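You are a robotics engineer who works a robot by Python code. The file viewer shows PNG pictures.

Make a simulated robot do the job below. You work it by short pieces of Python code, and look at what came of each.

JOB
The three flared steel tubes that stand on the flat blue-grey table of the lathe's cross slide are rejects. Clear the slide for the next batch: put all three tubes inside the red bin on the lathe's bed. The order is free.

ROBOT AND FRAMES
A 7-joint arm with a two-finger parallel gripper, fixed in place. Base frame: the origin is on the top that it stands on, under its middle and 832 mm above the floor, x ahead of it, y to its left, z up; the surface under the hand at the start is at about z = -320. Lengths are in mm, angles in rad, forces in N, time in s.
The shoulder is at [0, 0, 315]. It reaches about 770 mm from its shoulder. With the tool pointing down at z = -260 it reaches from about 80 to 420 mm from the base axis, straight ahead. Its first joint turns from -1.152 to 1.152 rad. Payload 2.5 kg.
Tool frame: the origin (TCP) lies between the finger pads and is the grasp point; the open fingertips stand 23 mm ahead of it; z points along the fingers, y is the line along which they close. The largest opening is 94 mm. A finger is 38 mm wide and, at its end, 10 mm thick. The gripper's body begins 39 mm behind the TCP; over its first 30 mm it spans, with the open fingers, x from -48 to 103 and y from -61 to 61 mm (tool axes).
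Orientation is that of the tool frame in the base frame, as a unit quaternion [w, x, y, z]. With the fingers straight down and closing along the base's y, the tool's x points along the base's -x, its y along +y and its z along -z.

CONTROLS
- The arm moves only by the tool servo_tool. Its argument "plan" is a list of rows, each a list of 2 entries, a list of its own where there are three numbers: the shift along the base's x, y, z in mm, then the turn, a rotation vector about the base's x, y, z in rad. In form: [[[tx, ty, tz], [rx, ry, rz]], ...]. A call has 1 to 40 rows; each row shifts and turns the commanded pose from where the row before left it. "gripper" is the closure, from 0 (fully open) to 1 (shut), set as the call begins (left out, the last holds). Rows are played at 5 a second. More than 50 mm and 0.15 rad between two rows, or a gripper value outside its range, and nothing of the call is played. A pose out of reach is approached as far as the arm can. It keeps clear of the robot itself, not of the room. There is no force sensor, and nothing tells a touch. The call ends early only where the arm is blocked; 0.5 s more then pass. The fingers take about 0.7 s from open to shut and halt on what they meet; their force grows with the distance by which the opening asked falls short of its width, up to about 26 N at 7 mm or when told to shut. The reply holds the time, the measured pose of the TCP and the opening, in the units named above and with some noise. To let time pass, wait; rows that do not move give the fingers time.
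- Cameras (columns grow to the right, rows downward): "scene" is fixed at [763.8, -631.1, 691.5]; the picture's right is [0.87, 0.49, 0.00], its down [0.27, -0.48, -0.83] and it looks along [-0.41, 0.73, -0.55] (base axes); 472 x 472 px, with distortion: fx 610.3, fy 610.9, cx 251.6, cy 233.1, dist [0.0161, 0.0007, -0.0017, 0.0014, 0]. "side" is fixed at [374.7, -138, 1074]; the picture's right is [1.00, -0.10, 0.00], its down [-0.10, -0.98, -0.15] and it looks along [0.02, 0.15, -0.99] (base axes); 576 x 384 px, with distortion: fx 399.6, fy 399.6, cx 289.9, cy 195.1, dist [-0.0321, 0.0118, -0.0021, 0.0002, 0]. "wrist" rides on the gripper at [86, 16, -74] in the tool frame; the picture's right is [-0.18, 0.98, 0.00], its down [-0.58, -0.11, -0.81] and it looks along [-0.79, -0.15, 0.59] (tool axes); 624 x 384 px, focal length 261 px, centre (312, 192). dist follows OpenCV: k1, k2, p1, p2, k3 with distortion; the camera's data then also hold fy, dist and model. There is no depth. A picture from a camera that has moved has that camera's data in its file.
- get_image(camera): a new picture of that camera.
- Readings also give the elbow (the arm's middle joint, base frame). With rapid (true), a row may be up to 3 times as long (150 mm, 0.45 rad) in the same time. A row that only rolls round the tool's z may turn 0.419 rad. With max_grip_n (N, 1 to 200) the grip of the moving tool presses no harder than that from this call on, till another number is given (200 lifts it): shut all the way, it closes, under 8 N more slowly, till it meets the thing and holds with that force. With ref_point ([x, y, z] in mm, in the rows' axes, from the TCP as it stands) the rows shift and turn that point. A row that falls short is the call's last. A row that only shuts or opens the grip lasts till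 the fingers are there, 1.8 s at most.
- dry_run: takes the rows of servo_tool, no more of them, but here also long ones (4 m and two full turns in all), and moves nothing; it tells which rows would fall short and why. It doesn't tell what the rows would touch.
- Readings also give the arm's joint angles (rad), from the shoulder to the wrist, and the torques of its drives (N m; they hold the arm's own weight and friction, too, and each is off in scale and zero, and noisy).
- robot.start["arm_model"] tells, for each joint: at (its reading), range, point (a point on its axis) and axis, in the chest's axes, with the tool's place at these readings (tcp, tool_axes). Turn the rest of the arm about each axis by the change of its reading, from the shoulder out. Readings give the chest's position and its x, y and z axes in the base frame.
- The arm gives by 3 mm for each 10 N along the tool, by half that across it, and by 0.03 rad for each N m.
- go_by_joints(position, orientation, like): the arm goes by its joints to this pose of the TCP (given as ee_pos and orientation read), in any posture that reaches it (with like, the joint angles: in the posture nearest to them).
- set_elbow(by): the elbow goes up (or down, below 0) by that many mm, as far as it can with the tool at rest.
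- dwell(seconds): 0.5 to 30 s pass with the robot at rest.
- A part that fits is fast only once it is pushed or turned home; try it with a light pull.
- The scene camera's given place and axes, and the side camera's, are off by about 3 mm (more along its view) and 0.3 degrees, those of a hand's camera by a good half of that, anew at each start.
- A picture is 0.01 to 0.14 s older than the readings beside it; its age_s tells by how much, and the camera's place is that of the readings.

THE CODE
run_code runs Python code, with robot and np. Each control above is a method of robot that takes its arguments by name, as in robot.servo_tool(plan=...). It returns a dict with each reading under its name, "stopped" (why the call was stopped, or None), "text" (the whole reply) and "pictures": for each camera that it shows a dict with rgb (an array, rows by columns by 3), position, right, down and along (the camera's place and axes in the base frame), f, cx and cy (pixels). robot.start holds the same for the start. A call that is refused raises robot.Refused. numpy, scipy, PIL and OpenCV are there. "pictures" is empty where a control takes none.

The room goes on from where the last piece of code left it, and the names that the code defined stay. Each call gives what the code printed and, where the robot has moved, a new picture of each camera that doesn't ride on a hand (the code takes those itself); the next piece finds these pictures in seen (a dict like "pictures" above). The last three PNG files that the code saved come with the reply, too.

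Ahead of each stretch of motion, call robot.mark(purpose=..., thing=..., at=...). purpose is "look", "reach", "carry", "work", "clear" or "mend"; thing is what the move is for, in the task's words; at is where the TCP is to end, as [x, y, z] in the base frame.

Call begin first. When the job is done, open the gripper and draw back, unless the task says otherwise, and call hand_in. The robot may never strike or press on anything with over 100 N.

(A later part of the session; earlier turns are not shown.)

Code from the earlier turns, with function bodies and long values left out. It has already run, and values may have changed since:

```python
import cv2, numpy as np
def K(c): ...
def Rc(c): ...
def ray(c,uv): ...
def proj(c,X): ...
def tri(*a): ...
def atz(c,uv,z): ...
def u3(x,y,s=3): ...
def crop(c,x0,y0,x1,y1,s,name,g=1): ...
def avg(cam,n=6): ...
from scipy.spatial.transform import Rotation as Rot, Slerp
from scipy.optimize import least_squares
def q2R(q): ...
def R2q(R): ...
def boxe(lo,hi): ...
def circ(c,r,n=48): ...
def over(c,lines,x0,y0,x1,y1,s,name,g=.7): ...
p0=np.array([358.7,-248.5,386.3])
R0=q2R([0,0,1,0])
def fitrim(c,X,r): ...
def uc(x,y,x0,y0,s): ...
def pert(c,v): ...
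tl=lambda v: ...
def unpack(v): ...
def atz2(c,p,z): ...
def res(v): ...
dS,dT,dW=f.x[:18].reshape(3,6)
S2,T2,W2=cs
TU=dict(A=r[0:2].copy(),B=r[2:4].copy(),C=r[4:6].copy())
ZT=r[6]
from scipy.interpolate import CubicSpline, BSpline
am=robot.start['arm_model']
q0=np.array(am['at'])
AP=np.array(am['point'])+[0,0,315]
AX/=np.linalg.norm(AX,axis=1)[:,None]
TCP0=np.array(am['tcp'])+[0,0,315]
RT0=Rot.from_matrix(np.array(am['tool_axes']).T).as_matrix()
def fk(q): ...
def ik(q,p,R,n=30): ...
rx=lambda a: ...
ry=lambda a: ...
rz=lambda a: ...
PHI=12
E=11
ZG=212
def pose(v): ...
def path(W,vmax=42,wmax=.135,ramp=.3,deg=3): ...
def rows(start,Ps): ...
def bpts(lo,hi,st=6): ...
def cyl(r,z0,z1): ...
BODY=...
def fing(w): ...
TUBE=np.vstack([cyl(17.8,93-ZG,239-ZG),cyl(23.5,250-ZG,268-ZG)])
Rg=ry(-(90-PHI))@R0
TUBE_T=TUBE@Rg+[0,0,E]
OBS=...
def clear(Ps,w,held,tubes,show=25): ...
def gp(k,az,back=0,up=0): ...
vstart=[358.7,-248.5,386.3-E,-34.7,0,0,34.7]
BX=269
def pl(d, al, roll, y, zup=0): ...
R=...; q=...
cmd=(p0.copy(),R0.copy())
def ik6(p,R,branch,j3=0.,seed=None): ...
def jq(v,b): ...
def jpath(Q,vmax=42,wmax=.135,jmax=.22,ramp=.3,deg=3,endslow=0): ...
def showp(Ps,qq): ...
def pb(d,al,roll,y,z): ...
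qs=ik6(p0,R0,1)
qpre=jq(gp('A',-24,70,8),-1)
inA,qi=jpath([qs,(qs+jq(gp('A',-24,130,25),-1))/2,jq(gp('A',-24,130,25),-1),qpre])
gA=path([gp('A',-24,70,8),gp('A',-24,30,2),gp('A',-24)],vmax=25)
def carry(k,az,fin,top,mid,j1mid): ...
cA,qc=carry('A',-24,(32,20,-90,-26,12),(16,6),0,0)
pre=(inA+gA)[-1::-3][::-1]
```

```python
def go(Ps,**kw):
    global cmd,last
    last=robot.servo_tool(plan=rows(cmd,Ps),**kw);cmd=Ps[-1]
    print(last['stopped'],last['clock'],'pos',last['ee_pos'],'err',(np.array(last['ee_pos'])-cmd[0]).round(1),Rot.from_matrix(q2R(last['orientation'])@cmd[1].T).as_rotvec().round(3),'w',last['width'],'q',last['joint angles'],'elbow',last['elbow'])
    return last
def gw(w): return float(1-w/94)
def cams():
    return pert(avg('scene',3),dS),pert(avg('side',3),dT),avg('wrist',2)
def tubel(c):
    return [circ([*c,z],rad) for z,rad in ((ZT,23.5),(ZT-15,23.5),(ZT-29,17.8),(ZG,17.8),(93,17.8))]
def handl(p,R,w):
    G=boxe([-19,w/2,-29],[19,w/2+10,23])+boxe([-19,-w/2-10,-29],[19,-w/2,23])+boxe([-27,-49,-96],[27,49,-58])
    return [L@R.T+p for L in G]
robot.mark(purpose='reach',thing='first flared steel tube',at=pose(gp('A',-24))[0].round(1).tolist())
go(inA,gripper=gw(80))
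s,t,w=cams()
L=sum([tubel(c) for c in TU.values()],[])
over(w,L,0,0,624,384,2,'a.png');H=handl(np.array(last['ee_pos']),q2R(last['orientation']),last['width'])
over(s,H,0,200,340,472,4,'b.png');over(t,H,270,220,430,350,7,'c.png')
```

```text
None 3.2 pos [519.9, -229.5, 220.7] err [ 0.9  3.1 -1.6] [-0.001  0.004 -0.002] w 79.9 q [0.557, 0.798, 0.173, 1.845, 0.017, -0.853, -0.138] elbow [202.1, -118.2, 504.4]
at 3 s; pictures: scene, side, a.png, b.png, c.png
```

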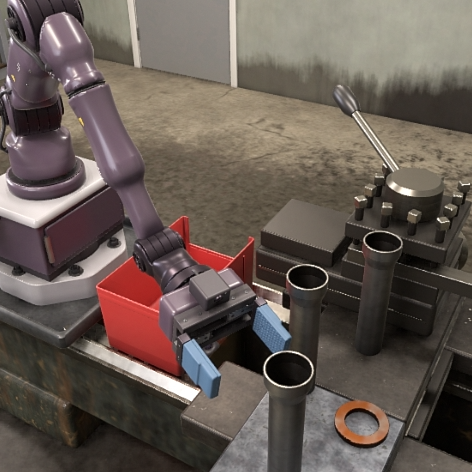

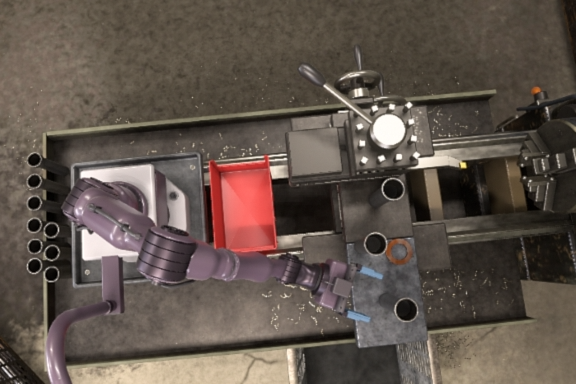

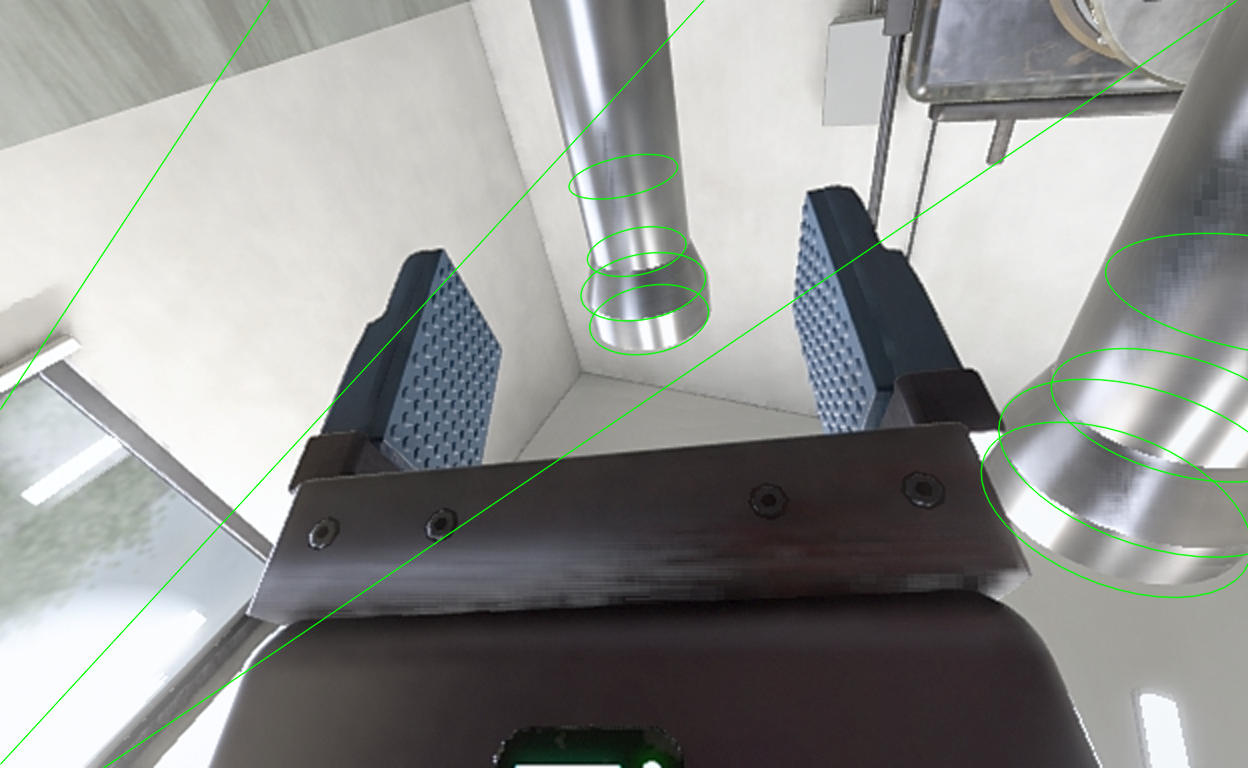

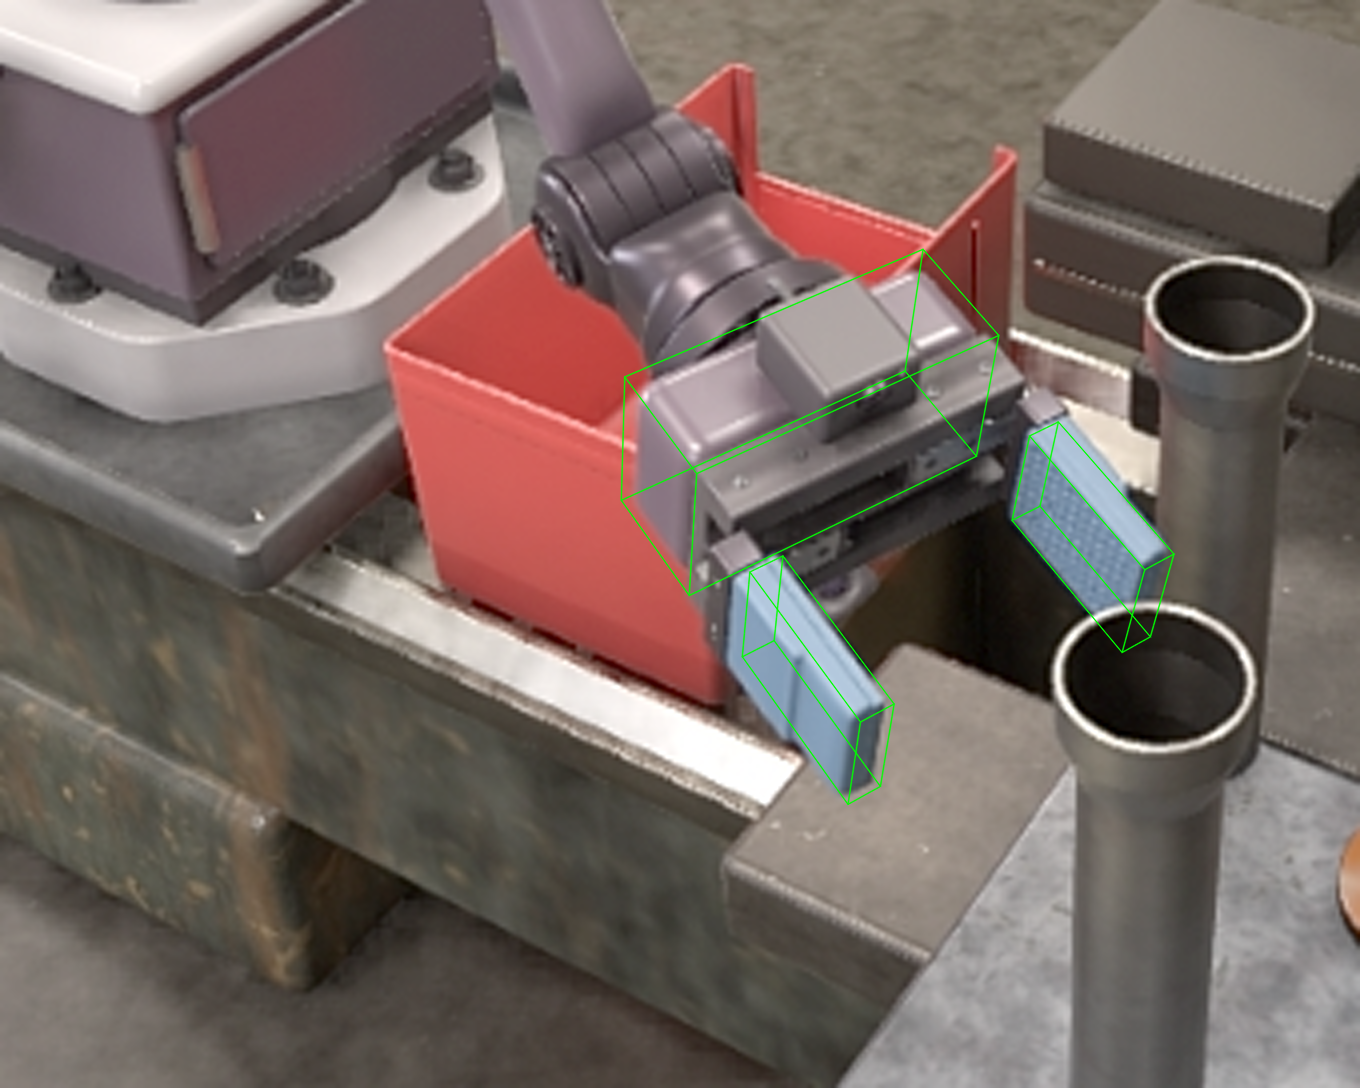

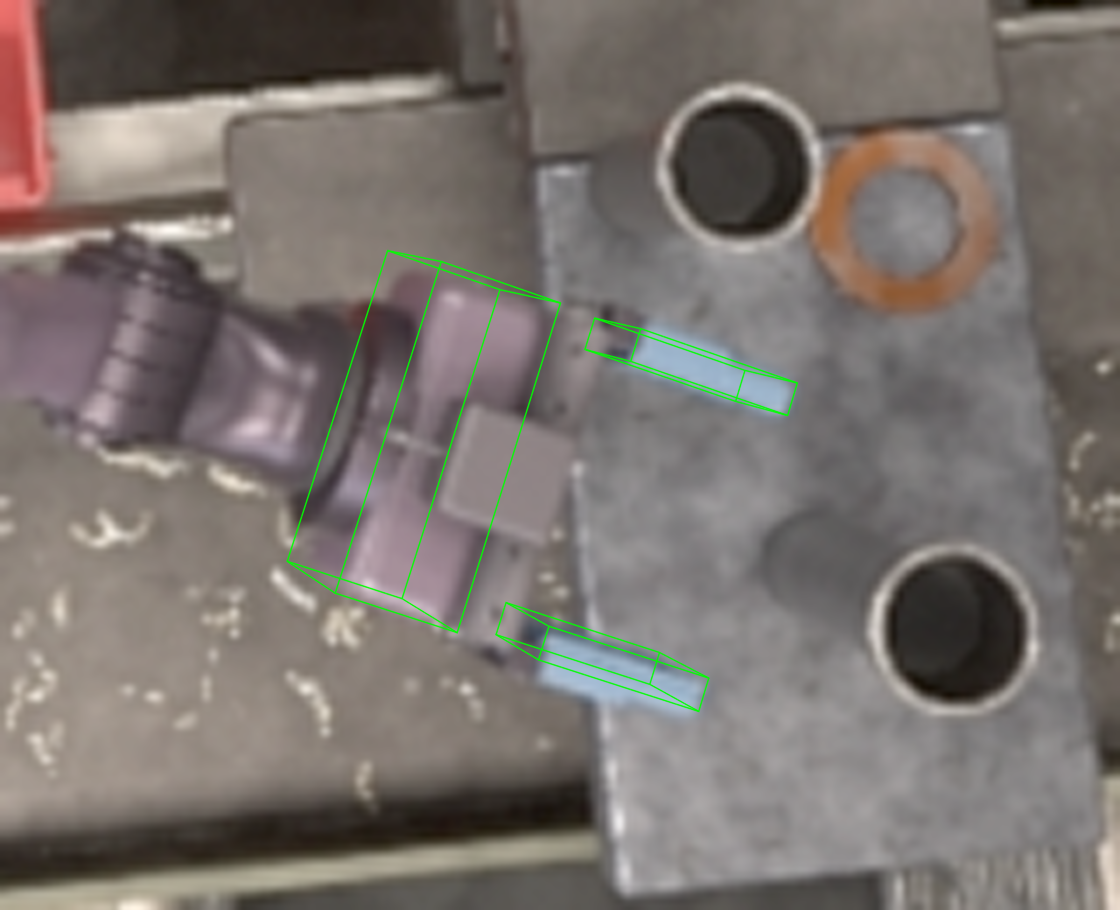

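```python
TU['A']+=[.3,.7]
gA=path([gp('A',-24,70,8),gp('A',-24,30,3),gp('A',-24,0,1)],vmax=25)
go(gA)
s,t,w=cams()
L=tubel(TU['A'])[:4]
over(w,L,0,0,624,384,2,'a.png');H=handl(np.array(last['ee_pos']),q2R(last['orientation']),last['width'])
over(s,H,150,280,380,472,5,'b.png');over(t,H,310,240,440,350,8,'c.png')
q=q0.copy()
for p,R in inA+gA:q=ik(q,p,R)
print(q.round(3))
```

```text
None 4.4 pos [583.9, -259.8, 215.2] err [ 0.7  0.6 -0.1] [-0.001  0.004 -0.002] w 79.9 q [0.527, 0.965, 0.159, 1.497, 0.019, -0.675, -0.148] elbow [230.5, -129.4, 463.3]
[ 0.54   0.963  0.174  1.503  0.015 -0.678 -0.156]
at 4 s; pictures: scene, side, a.png, b.png, c.png
```

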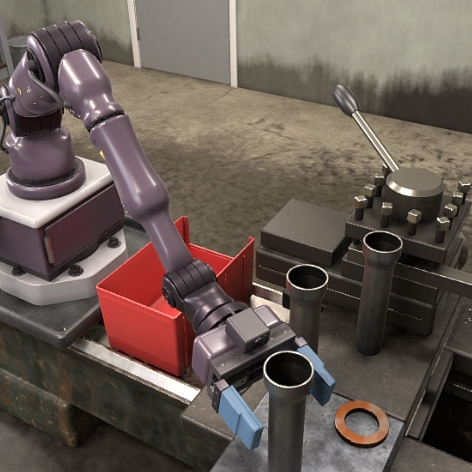

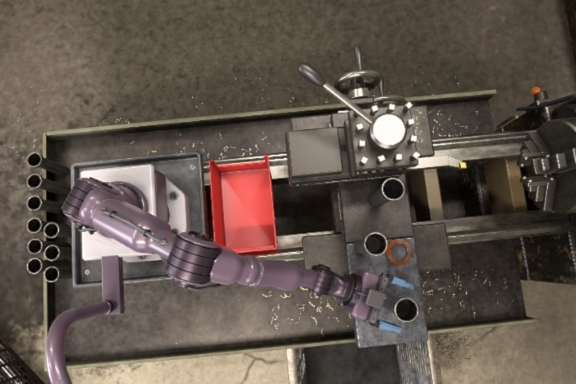

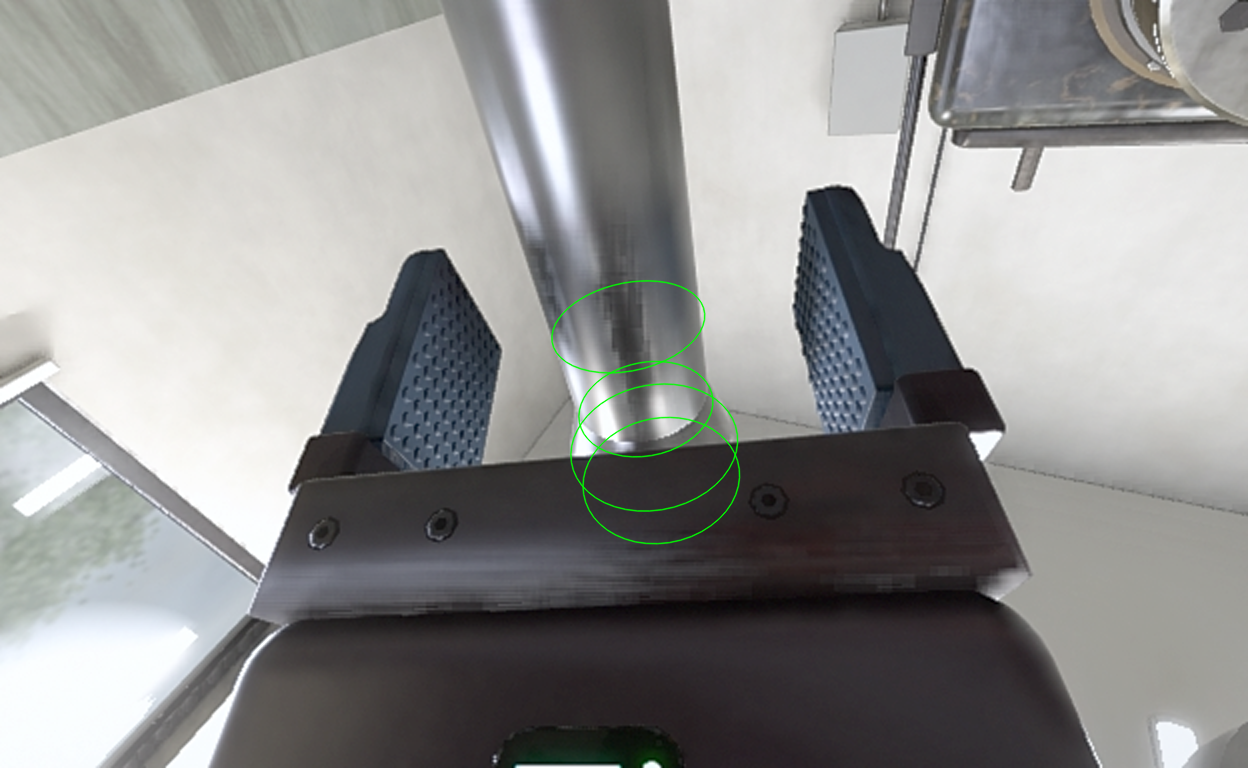

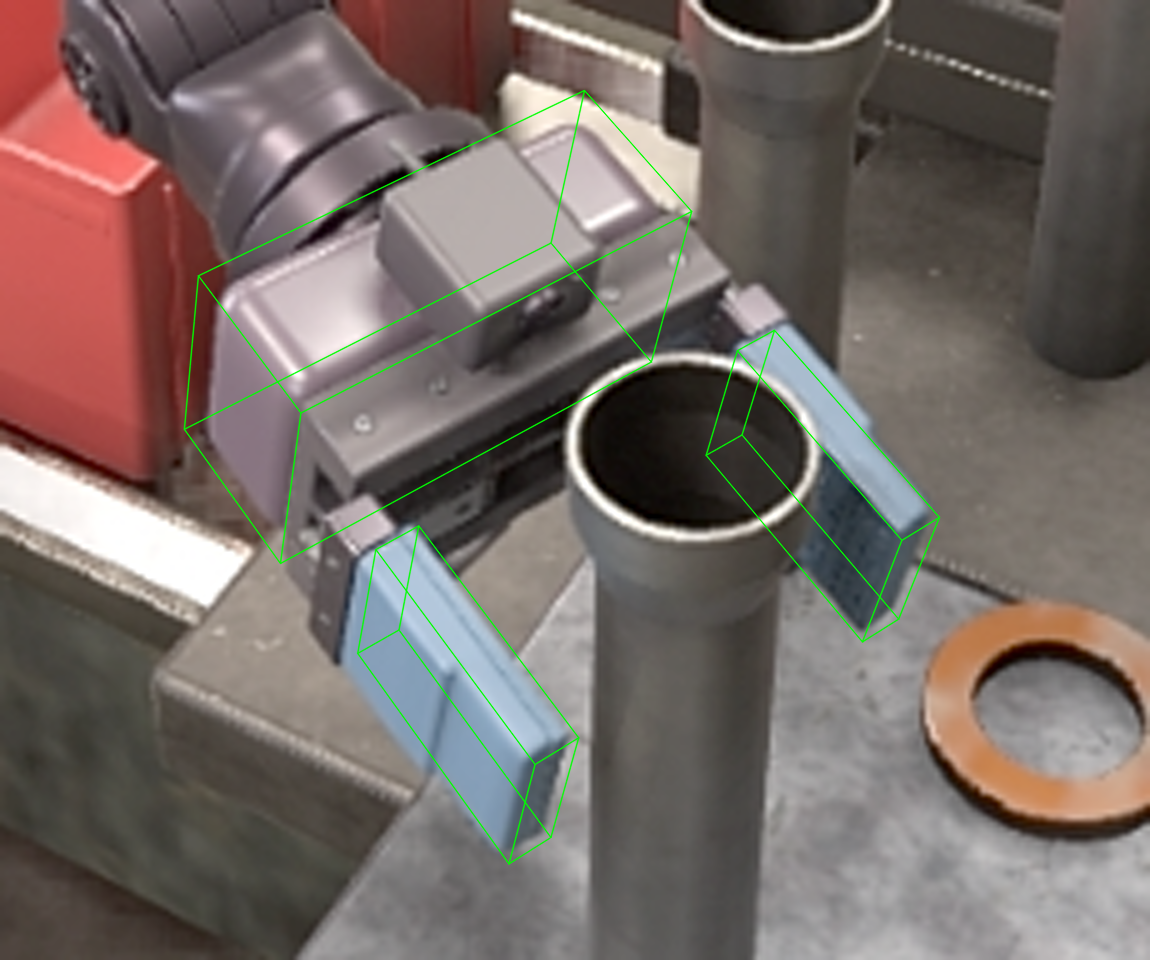

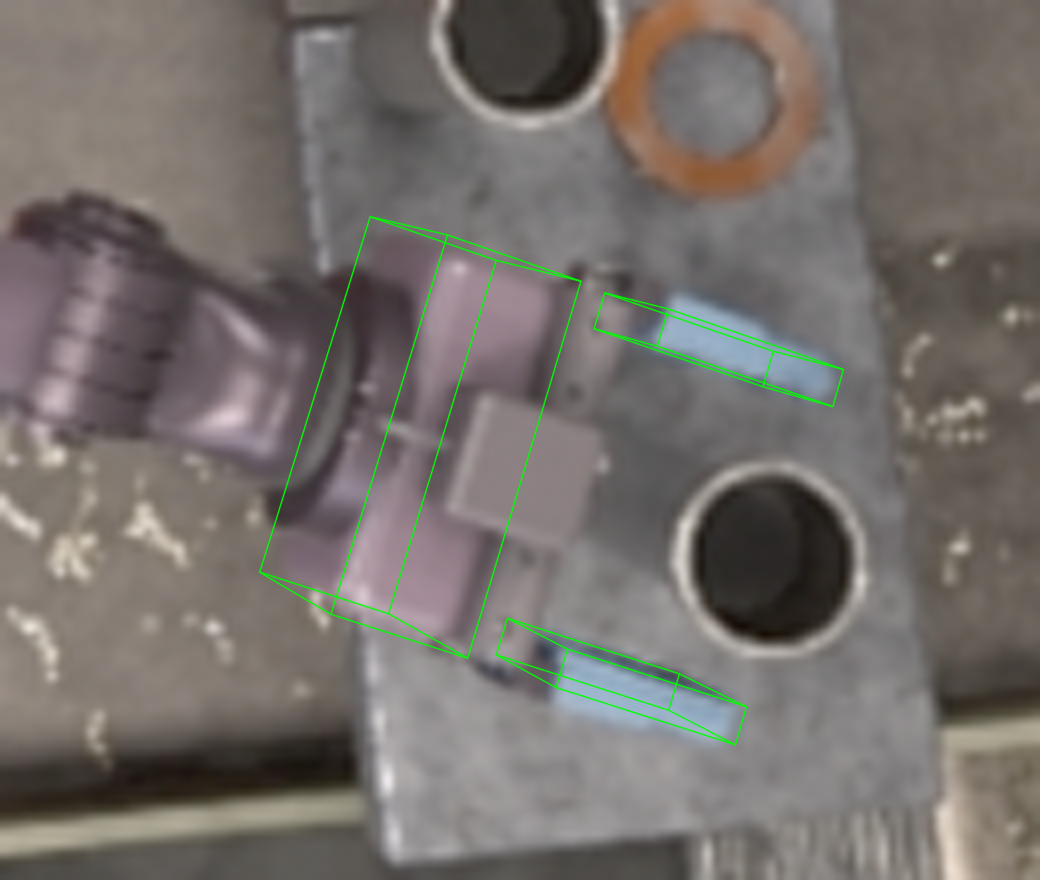

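```python
def sim(q,Ps,start,pr=True):
    q=np.array(q,float);a=start;out=[]
    for i,b in enumerate(Ps):
        for f_ in (.25,.5,.75,1):
            p=a[0]+(b[0]-a[0])*f_;R=Rot.from_rotvec(Rot.from_matrix(b[1]@a[1].T).as_rotvec()*f_).as_matrix()@a[1]
            q=ik(q,p,R,10)
        a=b;out.append(q)
        if pr:print(i,(b[0]+E*b[1][:,2]).round(),q.round(2),fk(q)[2][3].round())
    return np.array(out)
def dense(Ps,start):
    o=[];a=start
    for b in Ps:
        for f_ in (.5,1):o.append((a[0]+(b[0]-a[0])*f_,Rot.from_rotvec(Rot.from_matrix(b[1]@a[1].T).as_rotvec()*f_).as_matrix()@a[1]))
        a=b
    return o
def carry(k,az,fin,top,mid=0,j1mid=0,up=.17,back=70):
    d,al,ro,y,z=fin
    qa=jq(gp(k,az,back,60),-1);qt=jq(pb(top[0],top[1],ro,y,185),1)
    m1=qa*.6+qt*.4;m2=qa*.3+qt*.7;m1[4]=m2[4]=mid;m1[5]=-.3;m2[5]=.3;m1[6]=.4*(qt[6]+qt[4])-mid;m2[6]=.8*(qt[6]+qt[4])-mid
    for m in (m1,m2):m[0]+=j1mid;m[1]-=up*.6;m[3]-=up*.2
    Q=[jq(gp(k,az,-2,1),-1),jq(gp(k,az,0,38),-1),qa,m1,m2,qt]
    for f_,zz in ((.3,115),(.7,62),(1,z+18),(1,z)):
        Q.append(jq(pb(top[0]+(d-top[0])*f_-(2*np.sign(d) if zz==z+18 else 0),top[1]+(al-top[1])*f_,ro,y,zz),1))
    return jpath(Q,ramp=.25,jmax=.28)
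cA,qc=carry('A',-24,(31,20,-90,-27,12),(14,6))
o=sim(last['joint angles'],cA,cmd)
print(clear(dense(cA,cmd),36,1,'BC',30))
print(robot.dry_run(plan=rows(cmd,cA))['text'])
```

```text
0 [ 594. -265.  221.] [ 0.53  0.95  0.16  1.5   0.02 -0.66 -0.15] [ 226. -127.  468.]
1 [ 587. -262.  241.] [ 0.54  0.88  0.16  1.55  0.03 -0.64 -0.14] [ 216. -123.  486.]
2 [ 562. -248.  263.] [ 0.55  0.75  0.18  1.7   0.04 -0.65 -0.12] [ 194. -114.  515.]
3 [ 533. -227.  274.] [ 0.58  0.63  0.22  1.85  0.07 -0.61 -0.05] [ 170. -104.  541.]
4 [ 517. -212.  278.] [ 0.6   0.56  0.26  1.92  0.11 -0.54  0.02] [153. -97. 556.]
5 [ 504. -198.  278.] [ 0.62  0.5   0.29  1.97  0.16 -0.46  0.09] [140. -91. 566.]
6 [ 491. -186.  276.] [ 0.63  0.45  0.31  2.    0.23 -0.37  0.14] [130. -84. 573.]
7 [ 478. -175.  270.] [ 0.61  0.41  0.31  2.03  0.31 -0.28  0.18] [122. -76. 580.]
8 [ 463. -163.  263.] [ 0.57  0.37  0.27  2.06  0.41 -0.19  0.19] [116. -66. 585.]
9 [ 447. -153.  254.] [ 0.47  0.34  0.16  2.09  0.54 -0.09  0.19] [113. -52. 589.]
10 [ 429. -142.  245.] [ 0.27  0.31 -0.05  2.12  0.64  0.03  0.22] [112. -33. 593.]
11 [ 409. -130.  235.] [ 0.06  0.3  -0.28  2.15  0.63  0.14  0.35] [112. -14. 594.]
12 [ 389. -118.  225.] [-0.08  0.29 -0.42  2.18  0.57  0.24  0.5 ] [110.  -2. 595.]
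13 [ 366. -103.  214.] [-0.16  0.28 -0.5   2.21  0.53  0.33  0.62] [107.   4. 596.]
14 [343. -85. 204.] [-0.2   0.27 -0.52  2.25  0.52  0.41  0.7 ] [104.   7. 598.]
15 [320. -64. 192.] [-0.2   0.27 -0.5   2.3   0.56  0.48  0.73] [103.   7. 598.]
16 [300. -38. 176.] [-0.15  0.28 -0.43  2.35  0.69  0.53  0.66] [109.   5. 596.]
17 [293. -22. 152.] [-0.05  0.35 -0.32  2.39  0.92  0.49  0.46] [129.  -2. 587.]
18 [294. -19. 128.] [ 0.05  0.43 -0.22  2.4   1.13  0.43  0.24] [149. -13. 576.]
19 [294. -19. 110.] [ 0.13  0.5  -0.13  2.4   1.32  0.38  0.03] [165. -25. 566.]
20 [294. -19.  94.] [ 0.19  0.56 -0.07  2.41  1.52  0.34 -0.19] [179. -36. 555.]
21 [295. -19.  79.] [ 0.2   0.62 -0.06  2.4   1.75  0.35 -0.43] [192. -40. 543.]
22 [296. -20.  63.] [ 0.16  0.69 -0.11  2.4   1.97  0.41 -0.65] [209. -36. 529.]
23 [297. -23.  46.] [ 0.1   0.76 -0.16  2.39  2.13  0.48 -0.8 ] [225. -27. 513.]
24 [299. -25.  31.] [ 0.06  0.84 -0.2   2.38  2.24  0.55 -0.9 ] [240. -19. 496.]
25 [300. -27.  17.] [ 0.04  0.9  -0.22  2.36  2.31  0.6  -0.95] [251. -15. 481.]
26 [300. -27.  12.] [ 0.03  0.92 -0.22  2.35  2.32  0.61 -0.95] [254. -14. 476.]
{('hand', 'table'): (25.6, 0), ('tube', 'table'): (4.8, 0), ('hand', 'B'): (27.7, 6), ('fing', 'B'): (22.8, 12), ('tube', 'B'): (20.7, 11), ('tube', 'slide'): (25.6, 27), ('fing', 'bin+x'): (7.4, 53), ('tube', 'bin+x'): (15.6, 53), ('tube', 'lip+'): (23.1, 45), ('tube', 'bin+y'): (12.7, 45), ('hand', 'bin+x'): (9.8, 53), ('hand', 'bin-y'): (16.5, 53), ('hand', 'bin-x'): (16.9, 51), ('fing', 'floor'): (2.7, 53), ('tube', 'floor'): (3.6, 53), ('tube', 'bin-y'): (28.1, 53)}
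every row is in reach
at 4 s; pictures: scene, side
```

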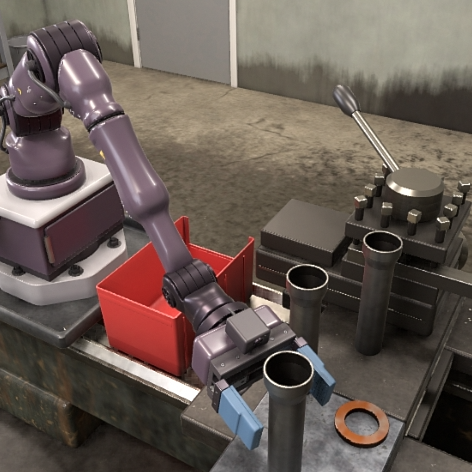

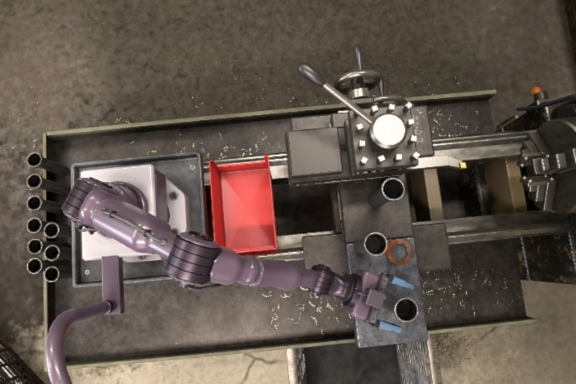

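```python
def carry2(k,az,ro,y,top,mid=0,j1mid=0,up=.17,back=70,ztop=150):
    qa=jq(gp(k,az,back,60),-1);qt=jq(pb(top[0],top[1],ro,y,ztop+40),1);qe=jq(pb(top[0],top[1],ro,y,ztop),1)
    m1=qa*.6+qt*.4;m2=qa*.3+qt*.7;m1[4]=m2[4]=mid;m1[5]=-.3;m2[5]=.3;m1[6]=.4*(qt[6]+qt[4])-mid;m2[6]=.8*(qt[6]+qt[4])-mid
    for m in (m1,m2):m[0]+=j1mid;m[1]-=up*.6;m[3]-=up*.2
    return jpath([jq(gp(k,az,-2,1),-1),jq(gp(k,az,0,38),-1),qa,m1,m2,qt,qe],ramp=.3,jmax=.25,wmax=.125)
cA,qc=carry2('A',-24,-90,-28,(16,7),j1mid=.06)
cl=clear(dense(cA,cmd),36,1,'BC',35);print(cl,len(cA))
o=sim(last['joint angles'],cA,cmd,False);print(o.min(0),o.max(0),np.abs(np.diff(o,axis=0)).max(0))
dr=robot.dry_run(plan=rows(cmd,cA))['text'];print(dr)
assert 'every row' in dr and min(v[0] for k,v in cl.items() if k[1]!='table')>20
g=pose(gp('A',-24,-2,1));go([g,g,g,g],gripper=1.0)
assert 30<last['width']<39
wA=avg('wrist',2)
robot.mark(purpose='carry',thing='first flared steel tube',at=pose(pb(31,20,-90,-27,12))[0].round(1).tolist())
go(cA)
s,t,w=cams()
def heldl(p,R):
    return [(circ([0,0,z-ZG],rad)@Rg+[0,0,E])@R.T+p for z,rad in ((ZT,23.5),(ZT-15,23.5),(ZT-29,17.8),(ZG,17.8),(150,17.8),(93,17.8))]
BINL=boxe([196,-114,-15],[342,117,103])
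def views():
    p,R=np.array(last['ee_pos']),q2R(last['orientation']);H=handl(p,R,last['width'])+heldl(p,R)
    over(w,heldl(p,R)[:5],0,0,624,384,2,'a.png');over(s,H+BINL,60,130,290,390,5,'b.png');over(t,H+BINL,180,130,320,280,7,'c.png')
views()
```

```text
{('hand', 'table'): (25.8, 0), ('hand', 'B'): (31.3, 4), ('tube', 'table'): (5.0, 0)} 21
[-0.139  0.248 -0.478  1.501  0.017 -0.66  -0.145] [0.662 0.946 0.301 2.388 0.801 0.525 0.748] [0.195 0.127 0.208 0.153 0.11  0.103 0.133]
every row is in reach
None 5.2 pos [586.0, -261.2, 214.7] err [ 0.9 -0.  -0.6] [-0.002  0.002  0.002] w 35.5 q [0.527, 0.969, 0.157, 1.487, 0.019, -0.668, -0.148] elbow [230.5, -129.4, 463.3]
None 9.9 pos [284.1, -30.6, 160.7] err [ 0.4 -0.3  0. ] [ 0.001 -0.     0.001] w 35.3 q [-0.065, 0.358, -0.335, 2.382, 0.81, 0.49, 0.576] elbow [128.8, -0.8, 585.1]
at 10 s; pictures: scene, side, a.png, b.png, c.png
```

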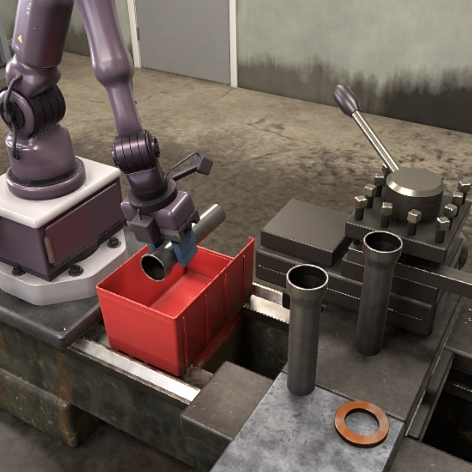

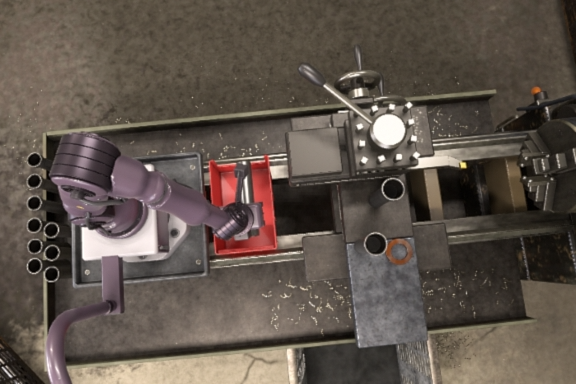

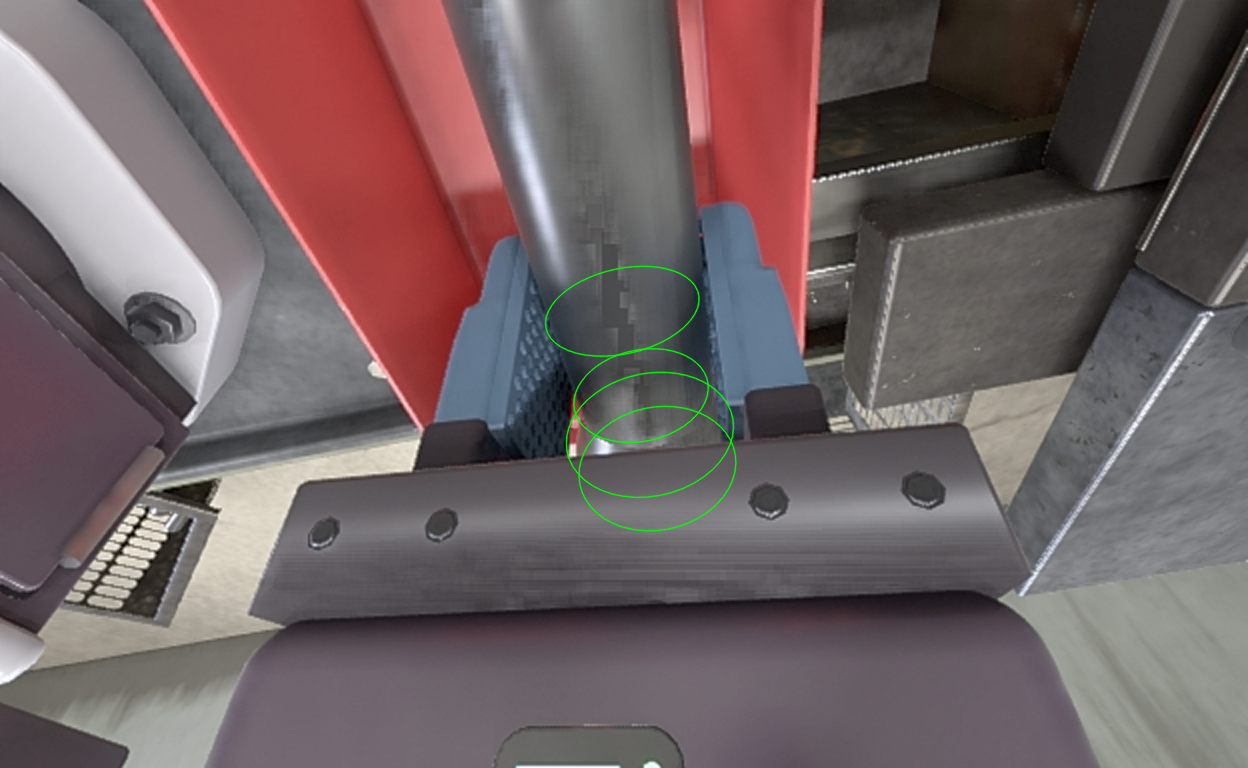

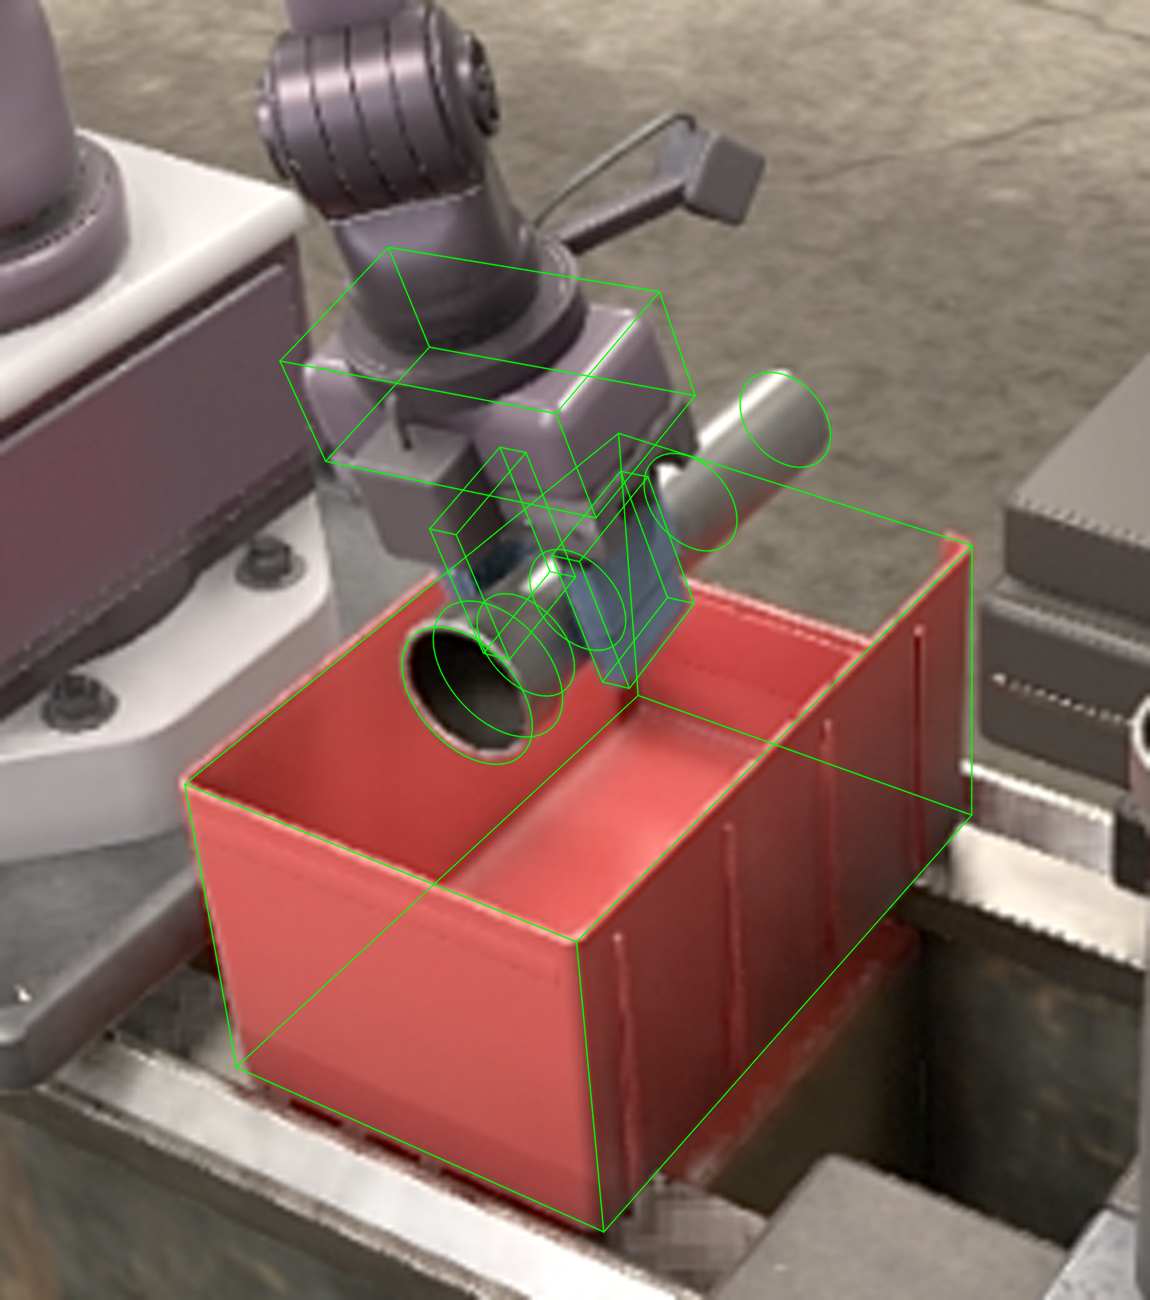

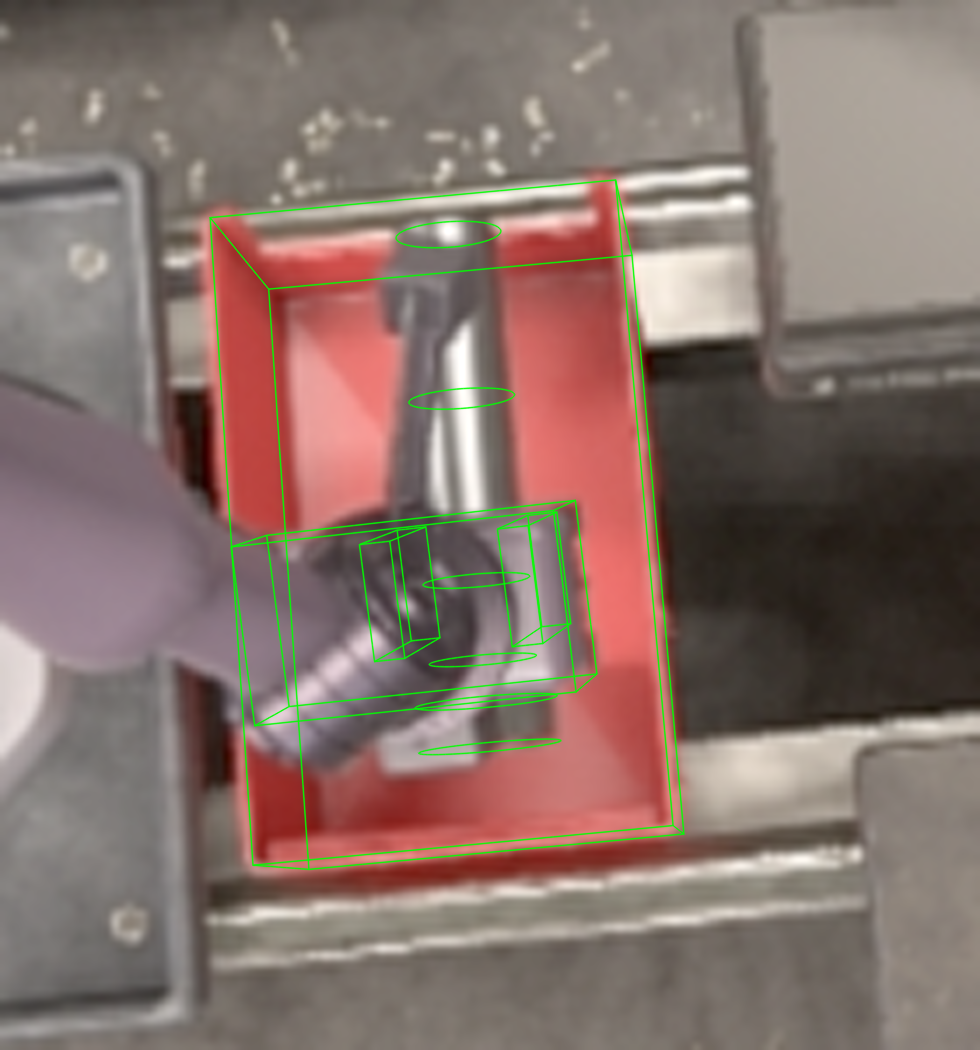

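```python
u2=lambda x,y:u3(x,y,2)
print('rim -x',[atz(w,u2(*p),103) for p in ((147,0),(300,250),(418,428))])
print('rim +x',[atz(w,u2(*p),103) for p in ((821,0),(812,180),(805,340))])
for z in (-10,-15,-20):
    print(z,'floor -x',[atz(w,u2(*p),z)[:2] for p in ((362,0),(420,150),(475,280))],'+x',[atz(w,u2(*p),z)[:2] for p in ((703,0),(712,150))],
      'scene -x',[atz(S2,uc(*p,85,205,7),z)[:2] for p in ((455,708),(690,488))],'side',[atz(T2,uc(*p,190,140,9),z)[:2] for p in ((277,330),(325,970))])
def desc(top,fin,ro,y0,y1,z0=150):
    d,al,z=fin;W_=[pb(top[0],top[1],ro,y0,z0)]
    for f_,zz in ((.25,z0-35),(.7,(z0+z)/2-15),(.95,z+18),(1,z)):
        W_.append(pb(top[0]+(d-top[0])*f_,top[1]+(al-top[1])*f_,ro,y0+(y1-y0)*f_,zz))
    return W_
dA=path(desc((16,7),(31,20,12),-90,-28,-27),vmax=17,ramp=.5)
o=sim(last['joint angles'],dA,cmd);print(clear(dA,36,1,'',30));print(clear(dA[-1:],48,0,'',30))
print(robot.dry_run(plan=rows(cmd,dA))['text'])
```

```text
rim -x [array([196.9,  42.6, 103. ]), array([195.1, -17.4, 103. ]), array([196.1, -94.3, 103. ])]
rim +x [array([345.7,  14.4, 103. ]), array([345.9, -28.8, 103. ]), array([346.6, -87.9, 103. ])]
-10 floor -x [array([205.3,  32.3]), array([203.2, -24.7]), array([203.3, -94.5])] +x [array([339.,   7.]), array([338.5, -52.8])] scene -x [array([203.9,  -9.6]), array([203.5,  93.4])] side [array([202.6,  99.8]), array([203.5, -97.6])]
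-15 floor -x [array([203.7,  32.2]), array([201.6, -25.8]), array([201.6, -97. ])] +x [array([340. ,   6.4]), array([339.5, -54.5])] scene -x [array([199.9,  -5.1]), array([199.5,  98.6])] side [array([201.8, 100.9]), array([202.7, -97.4])]
-20 floor -x [array([202.1,  32.2]), array([199.9, -27. ]), array([200. , -99.5])] +x [array([340.9,   5.8]), array([340.4, -56.2])] scene -x [array([195.9,  -0.6]), array([195.5, 103.8])] side [array([201., 102.]), array([202. , -97.2])]
0 [285. -28. 147.] [-0.05  0.36 -0.32  2.39  0.83  0.48  0.55] [131.  -2. 586.]
1 [286. -28. 137.] [-0.01  0.39 -0.27  2.4   0.92  0.43  0.46] [139.  -6. 582.]
2 [288. -28. 122.] [ 0.07  0.44 -0.19  2.41  1.06  0.37  0.3 ] [151. -16. 575.]
3 [290. -28. 107.] [ 0.18  0.49 -0.08  2.41  1.25  0.3   0.09] [163. -32. 566.]
4 [292. -28.  92.] [ 0.29  0.55  0.04  2.41  1.53  0.24 -0.22] [174. -51. 556.]
5 [294. -27.  76.] [ 0.27  0.62  0.01  2.41  1.87  0.27 -0.57] [189. -52. 544.]
6 [296. -27.  61.] [ 0.19  0.69 -0.07  2.4   2.06  0.36 -0.75] [207. -41. 530.]
7 [297. -27.  46.] [ 0.13  0.76 -0.13  2.39  2.19  0.45 -0.86] [224. -33. 514.]
8 [299. -27.  31.] [ 0.1   0.83 -0.16  2.38  2.27  0.51 -0.93] [237. -27. 498.]
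9 [300. -27.  21.] [ 0.08  0.87 -0.18  2.36  2.31  0.56 -0.97] [246. -25. 487.]
10 [300. -27.  14.] [ 0.07  0.9  -0.18  2.35  2.33  0.58 -0.99] [251. -23. 480.]
11 [300. -27.  12.] [ 0.07  0.91 -0.18  2.35  2.34  0.59 -0.99] [253. -23. 477.]
{('tube', 'bin-y'): (27.2, 2), ('fing', 'bin+x'): (7.3, 11), ('tube', 'bin+x'): (15.6, 11), ('hand', 'bin+x'): (9.8, 11), ('hand', 'bin-y'): (16.4, 9), ('tube', 'bin+y'): (20.0, 9), ('tube', 'lip+'): (24.6, 11), ('hand', 'bin-x'): (17.2, 11), ('fing', 'floor'): (2.7, 11), ('tube', 'floor'): (3.6, 11)}
{('hand', 'bin-x'): (17.2, 0), ('hand', 'bin+x'): (9.8, 0), ('hand', 'bin-y'): (16.5, 0), ('fing', 'bin+x'): (1.7, 0), ('fing', 'floor'): (0.6, 0)}
every row is in reach
at 10 s; pictures: scene, side
```

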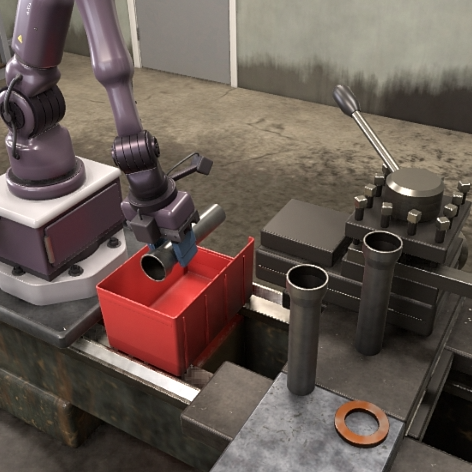

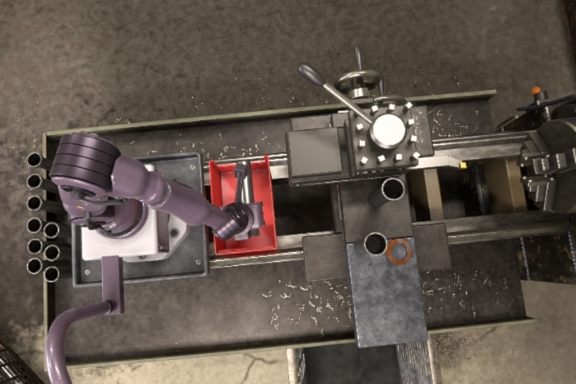

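```python
OBS['floor']=([193,-117,-40],[345,120,-12]);OBS['bin-x']=([193,-117,-22],[202,120,104])
def pb(d,al,roll,y,z,lean=PHI): return [BX+d,y,z,0,al,-np.sign(roll)*lean,roll]
W_=desc((16,7),(31,20,13.5),-90,-28,-27)
W_[-1][5]=W_[-2][5]=10
dA=path(W_,vmax=17,ramp=.5)
print(clear(dA,36,1,'',12));print(clear(dA[-1:],46,0,'',12))
go(dA)
s,t,w=cams();views()
```

```text
{('hand', 'bin+x'): (10.2, 11), ('fing', 'bin+x'): (7.5, 11), ('fing', 'floor'): (1.7, 11), ('tube', 'floor'): (3.3, 11)}
{('hand', 'bin+x'): (10.2, 0), ('fing', 'bin+x'): (2.8, 0), ('fing', 'floor'): (0.0, 0)}
None 12.5 pos [296.9, -29.0, 22.8] err [ 0.6 -0.1 -0.9] [-0.     0.002 -0.   ] w 35.3 q [0.003, 0.909, -0.225, 2.354, 2.384, 0.585, -0.981] elbow [251.8, -6.4, 478.1]
at 13 s; pictures: scene, side, a.png, b.png, c.png
```

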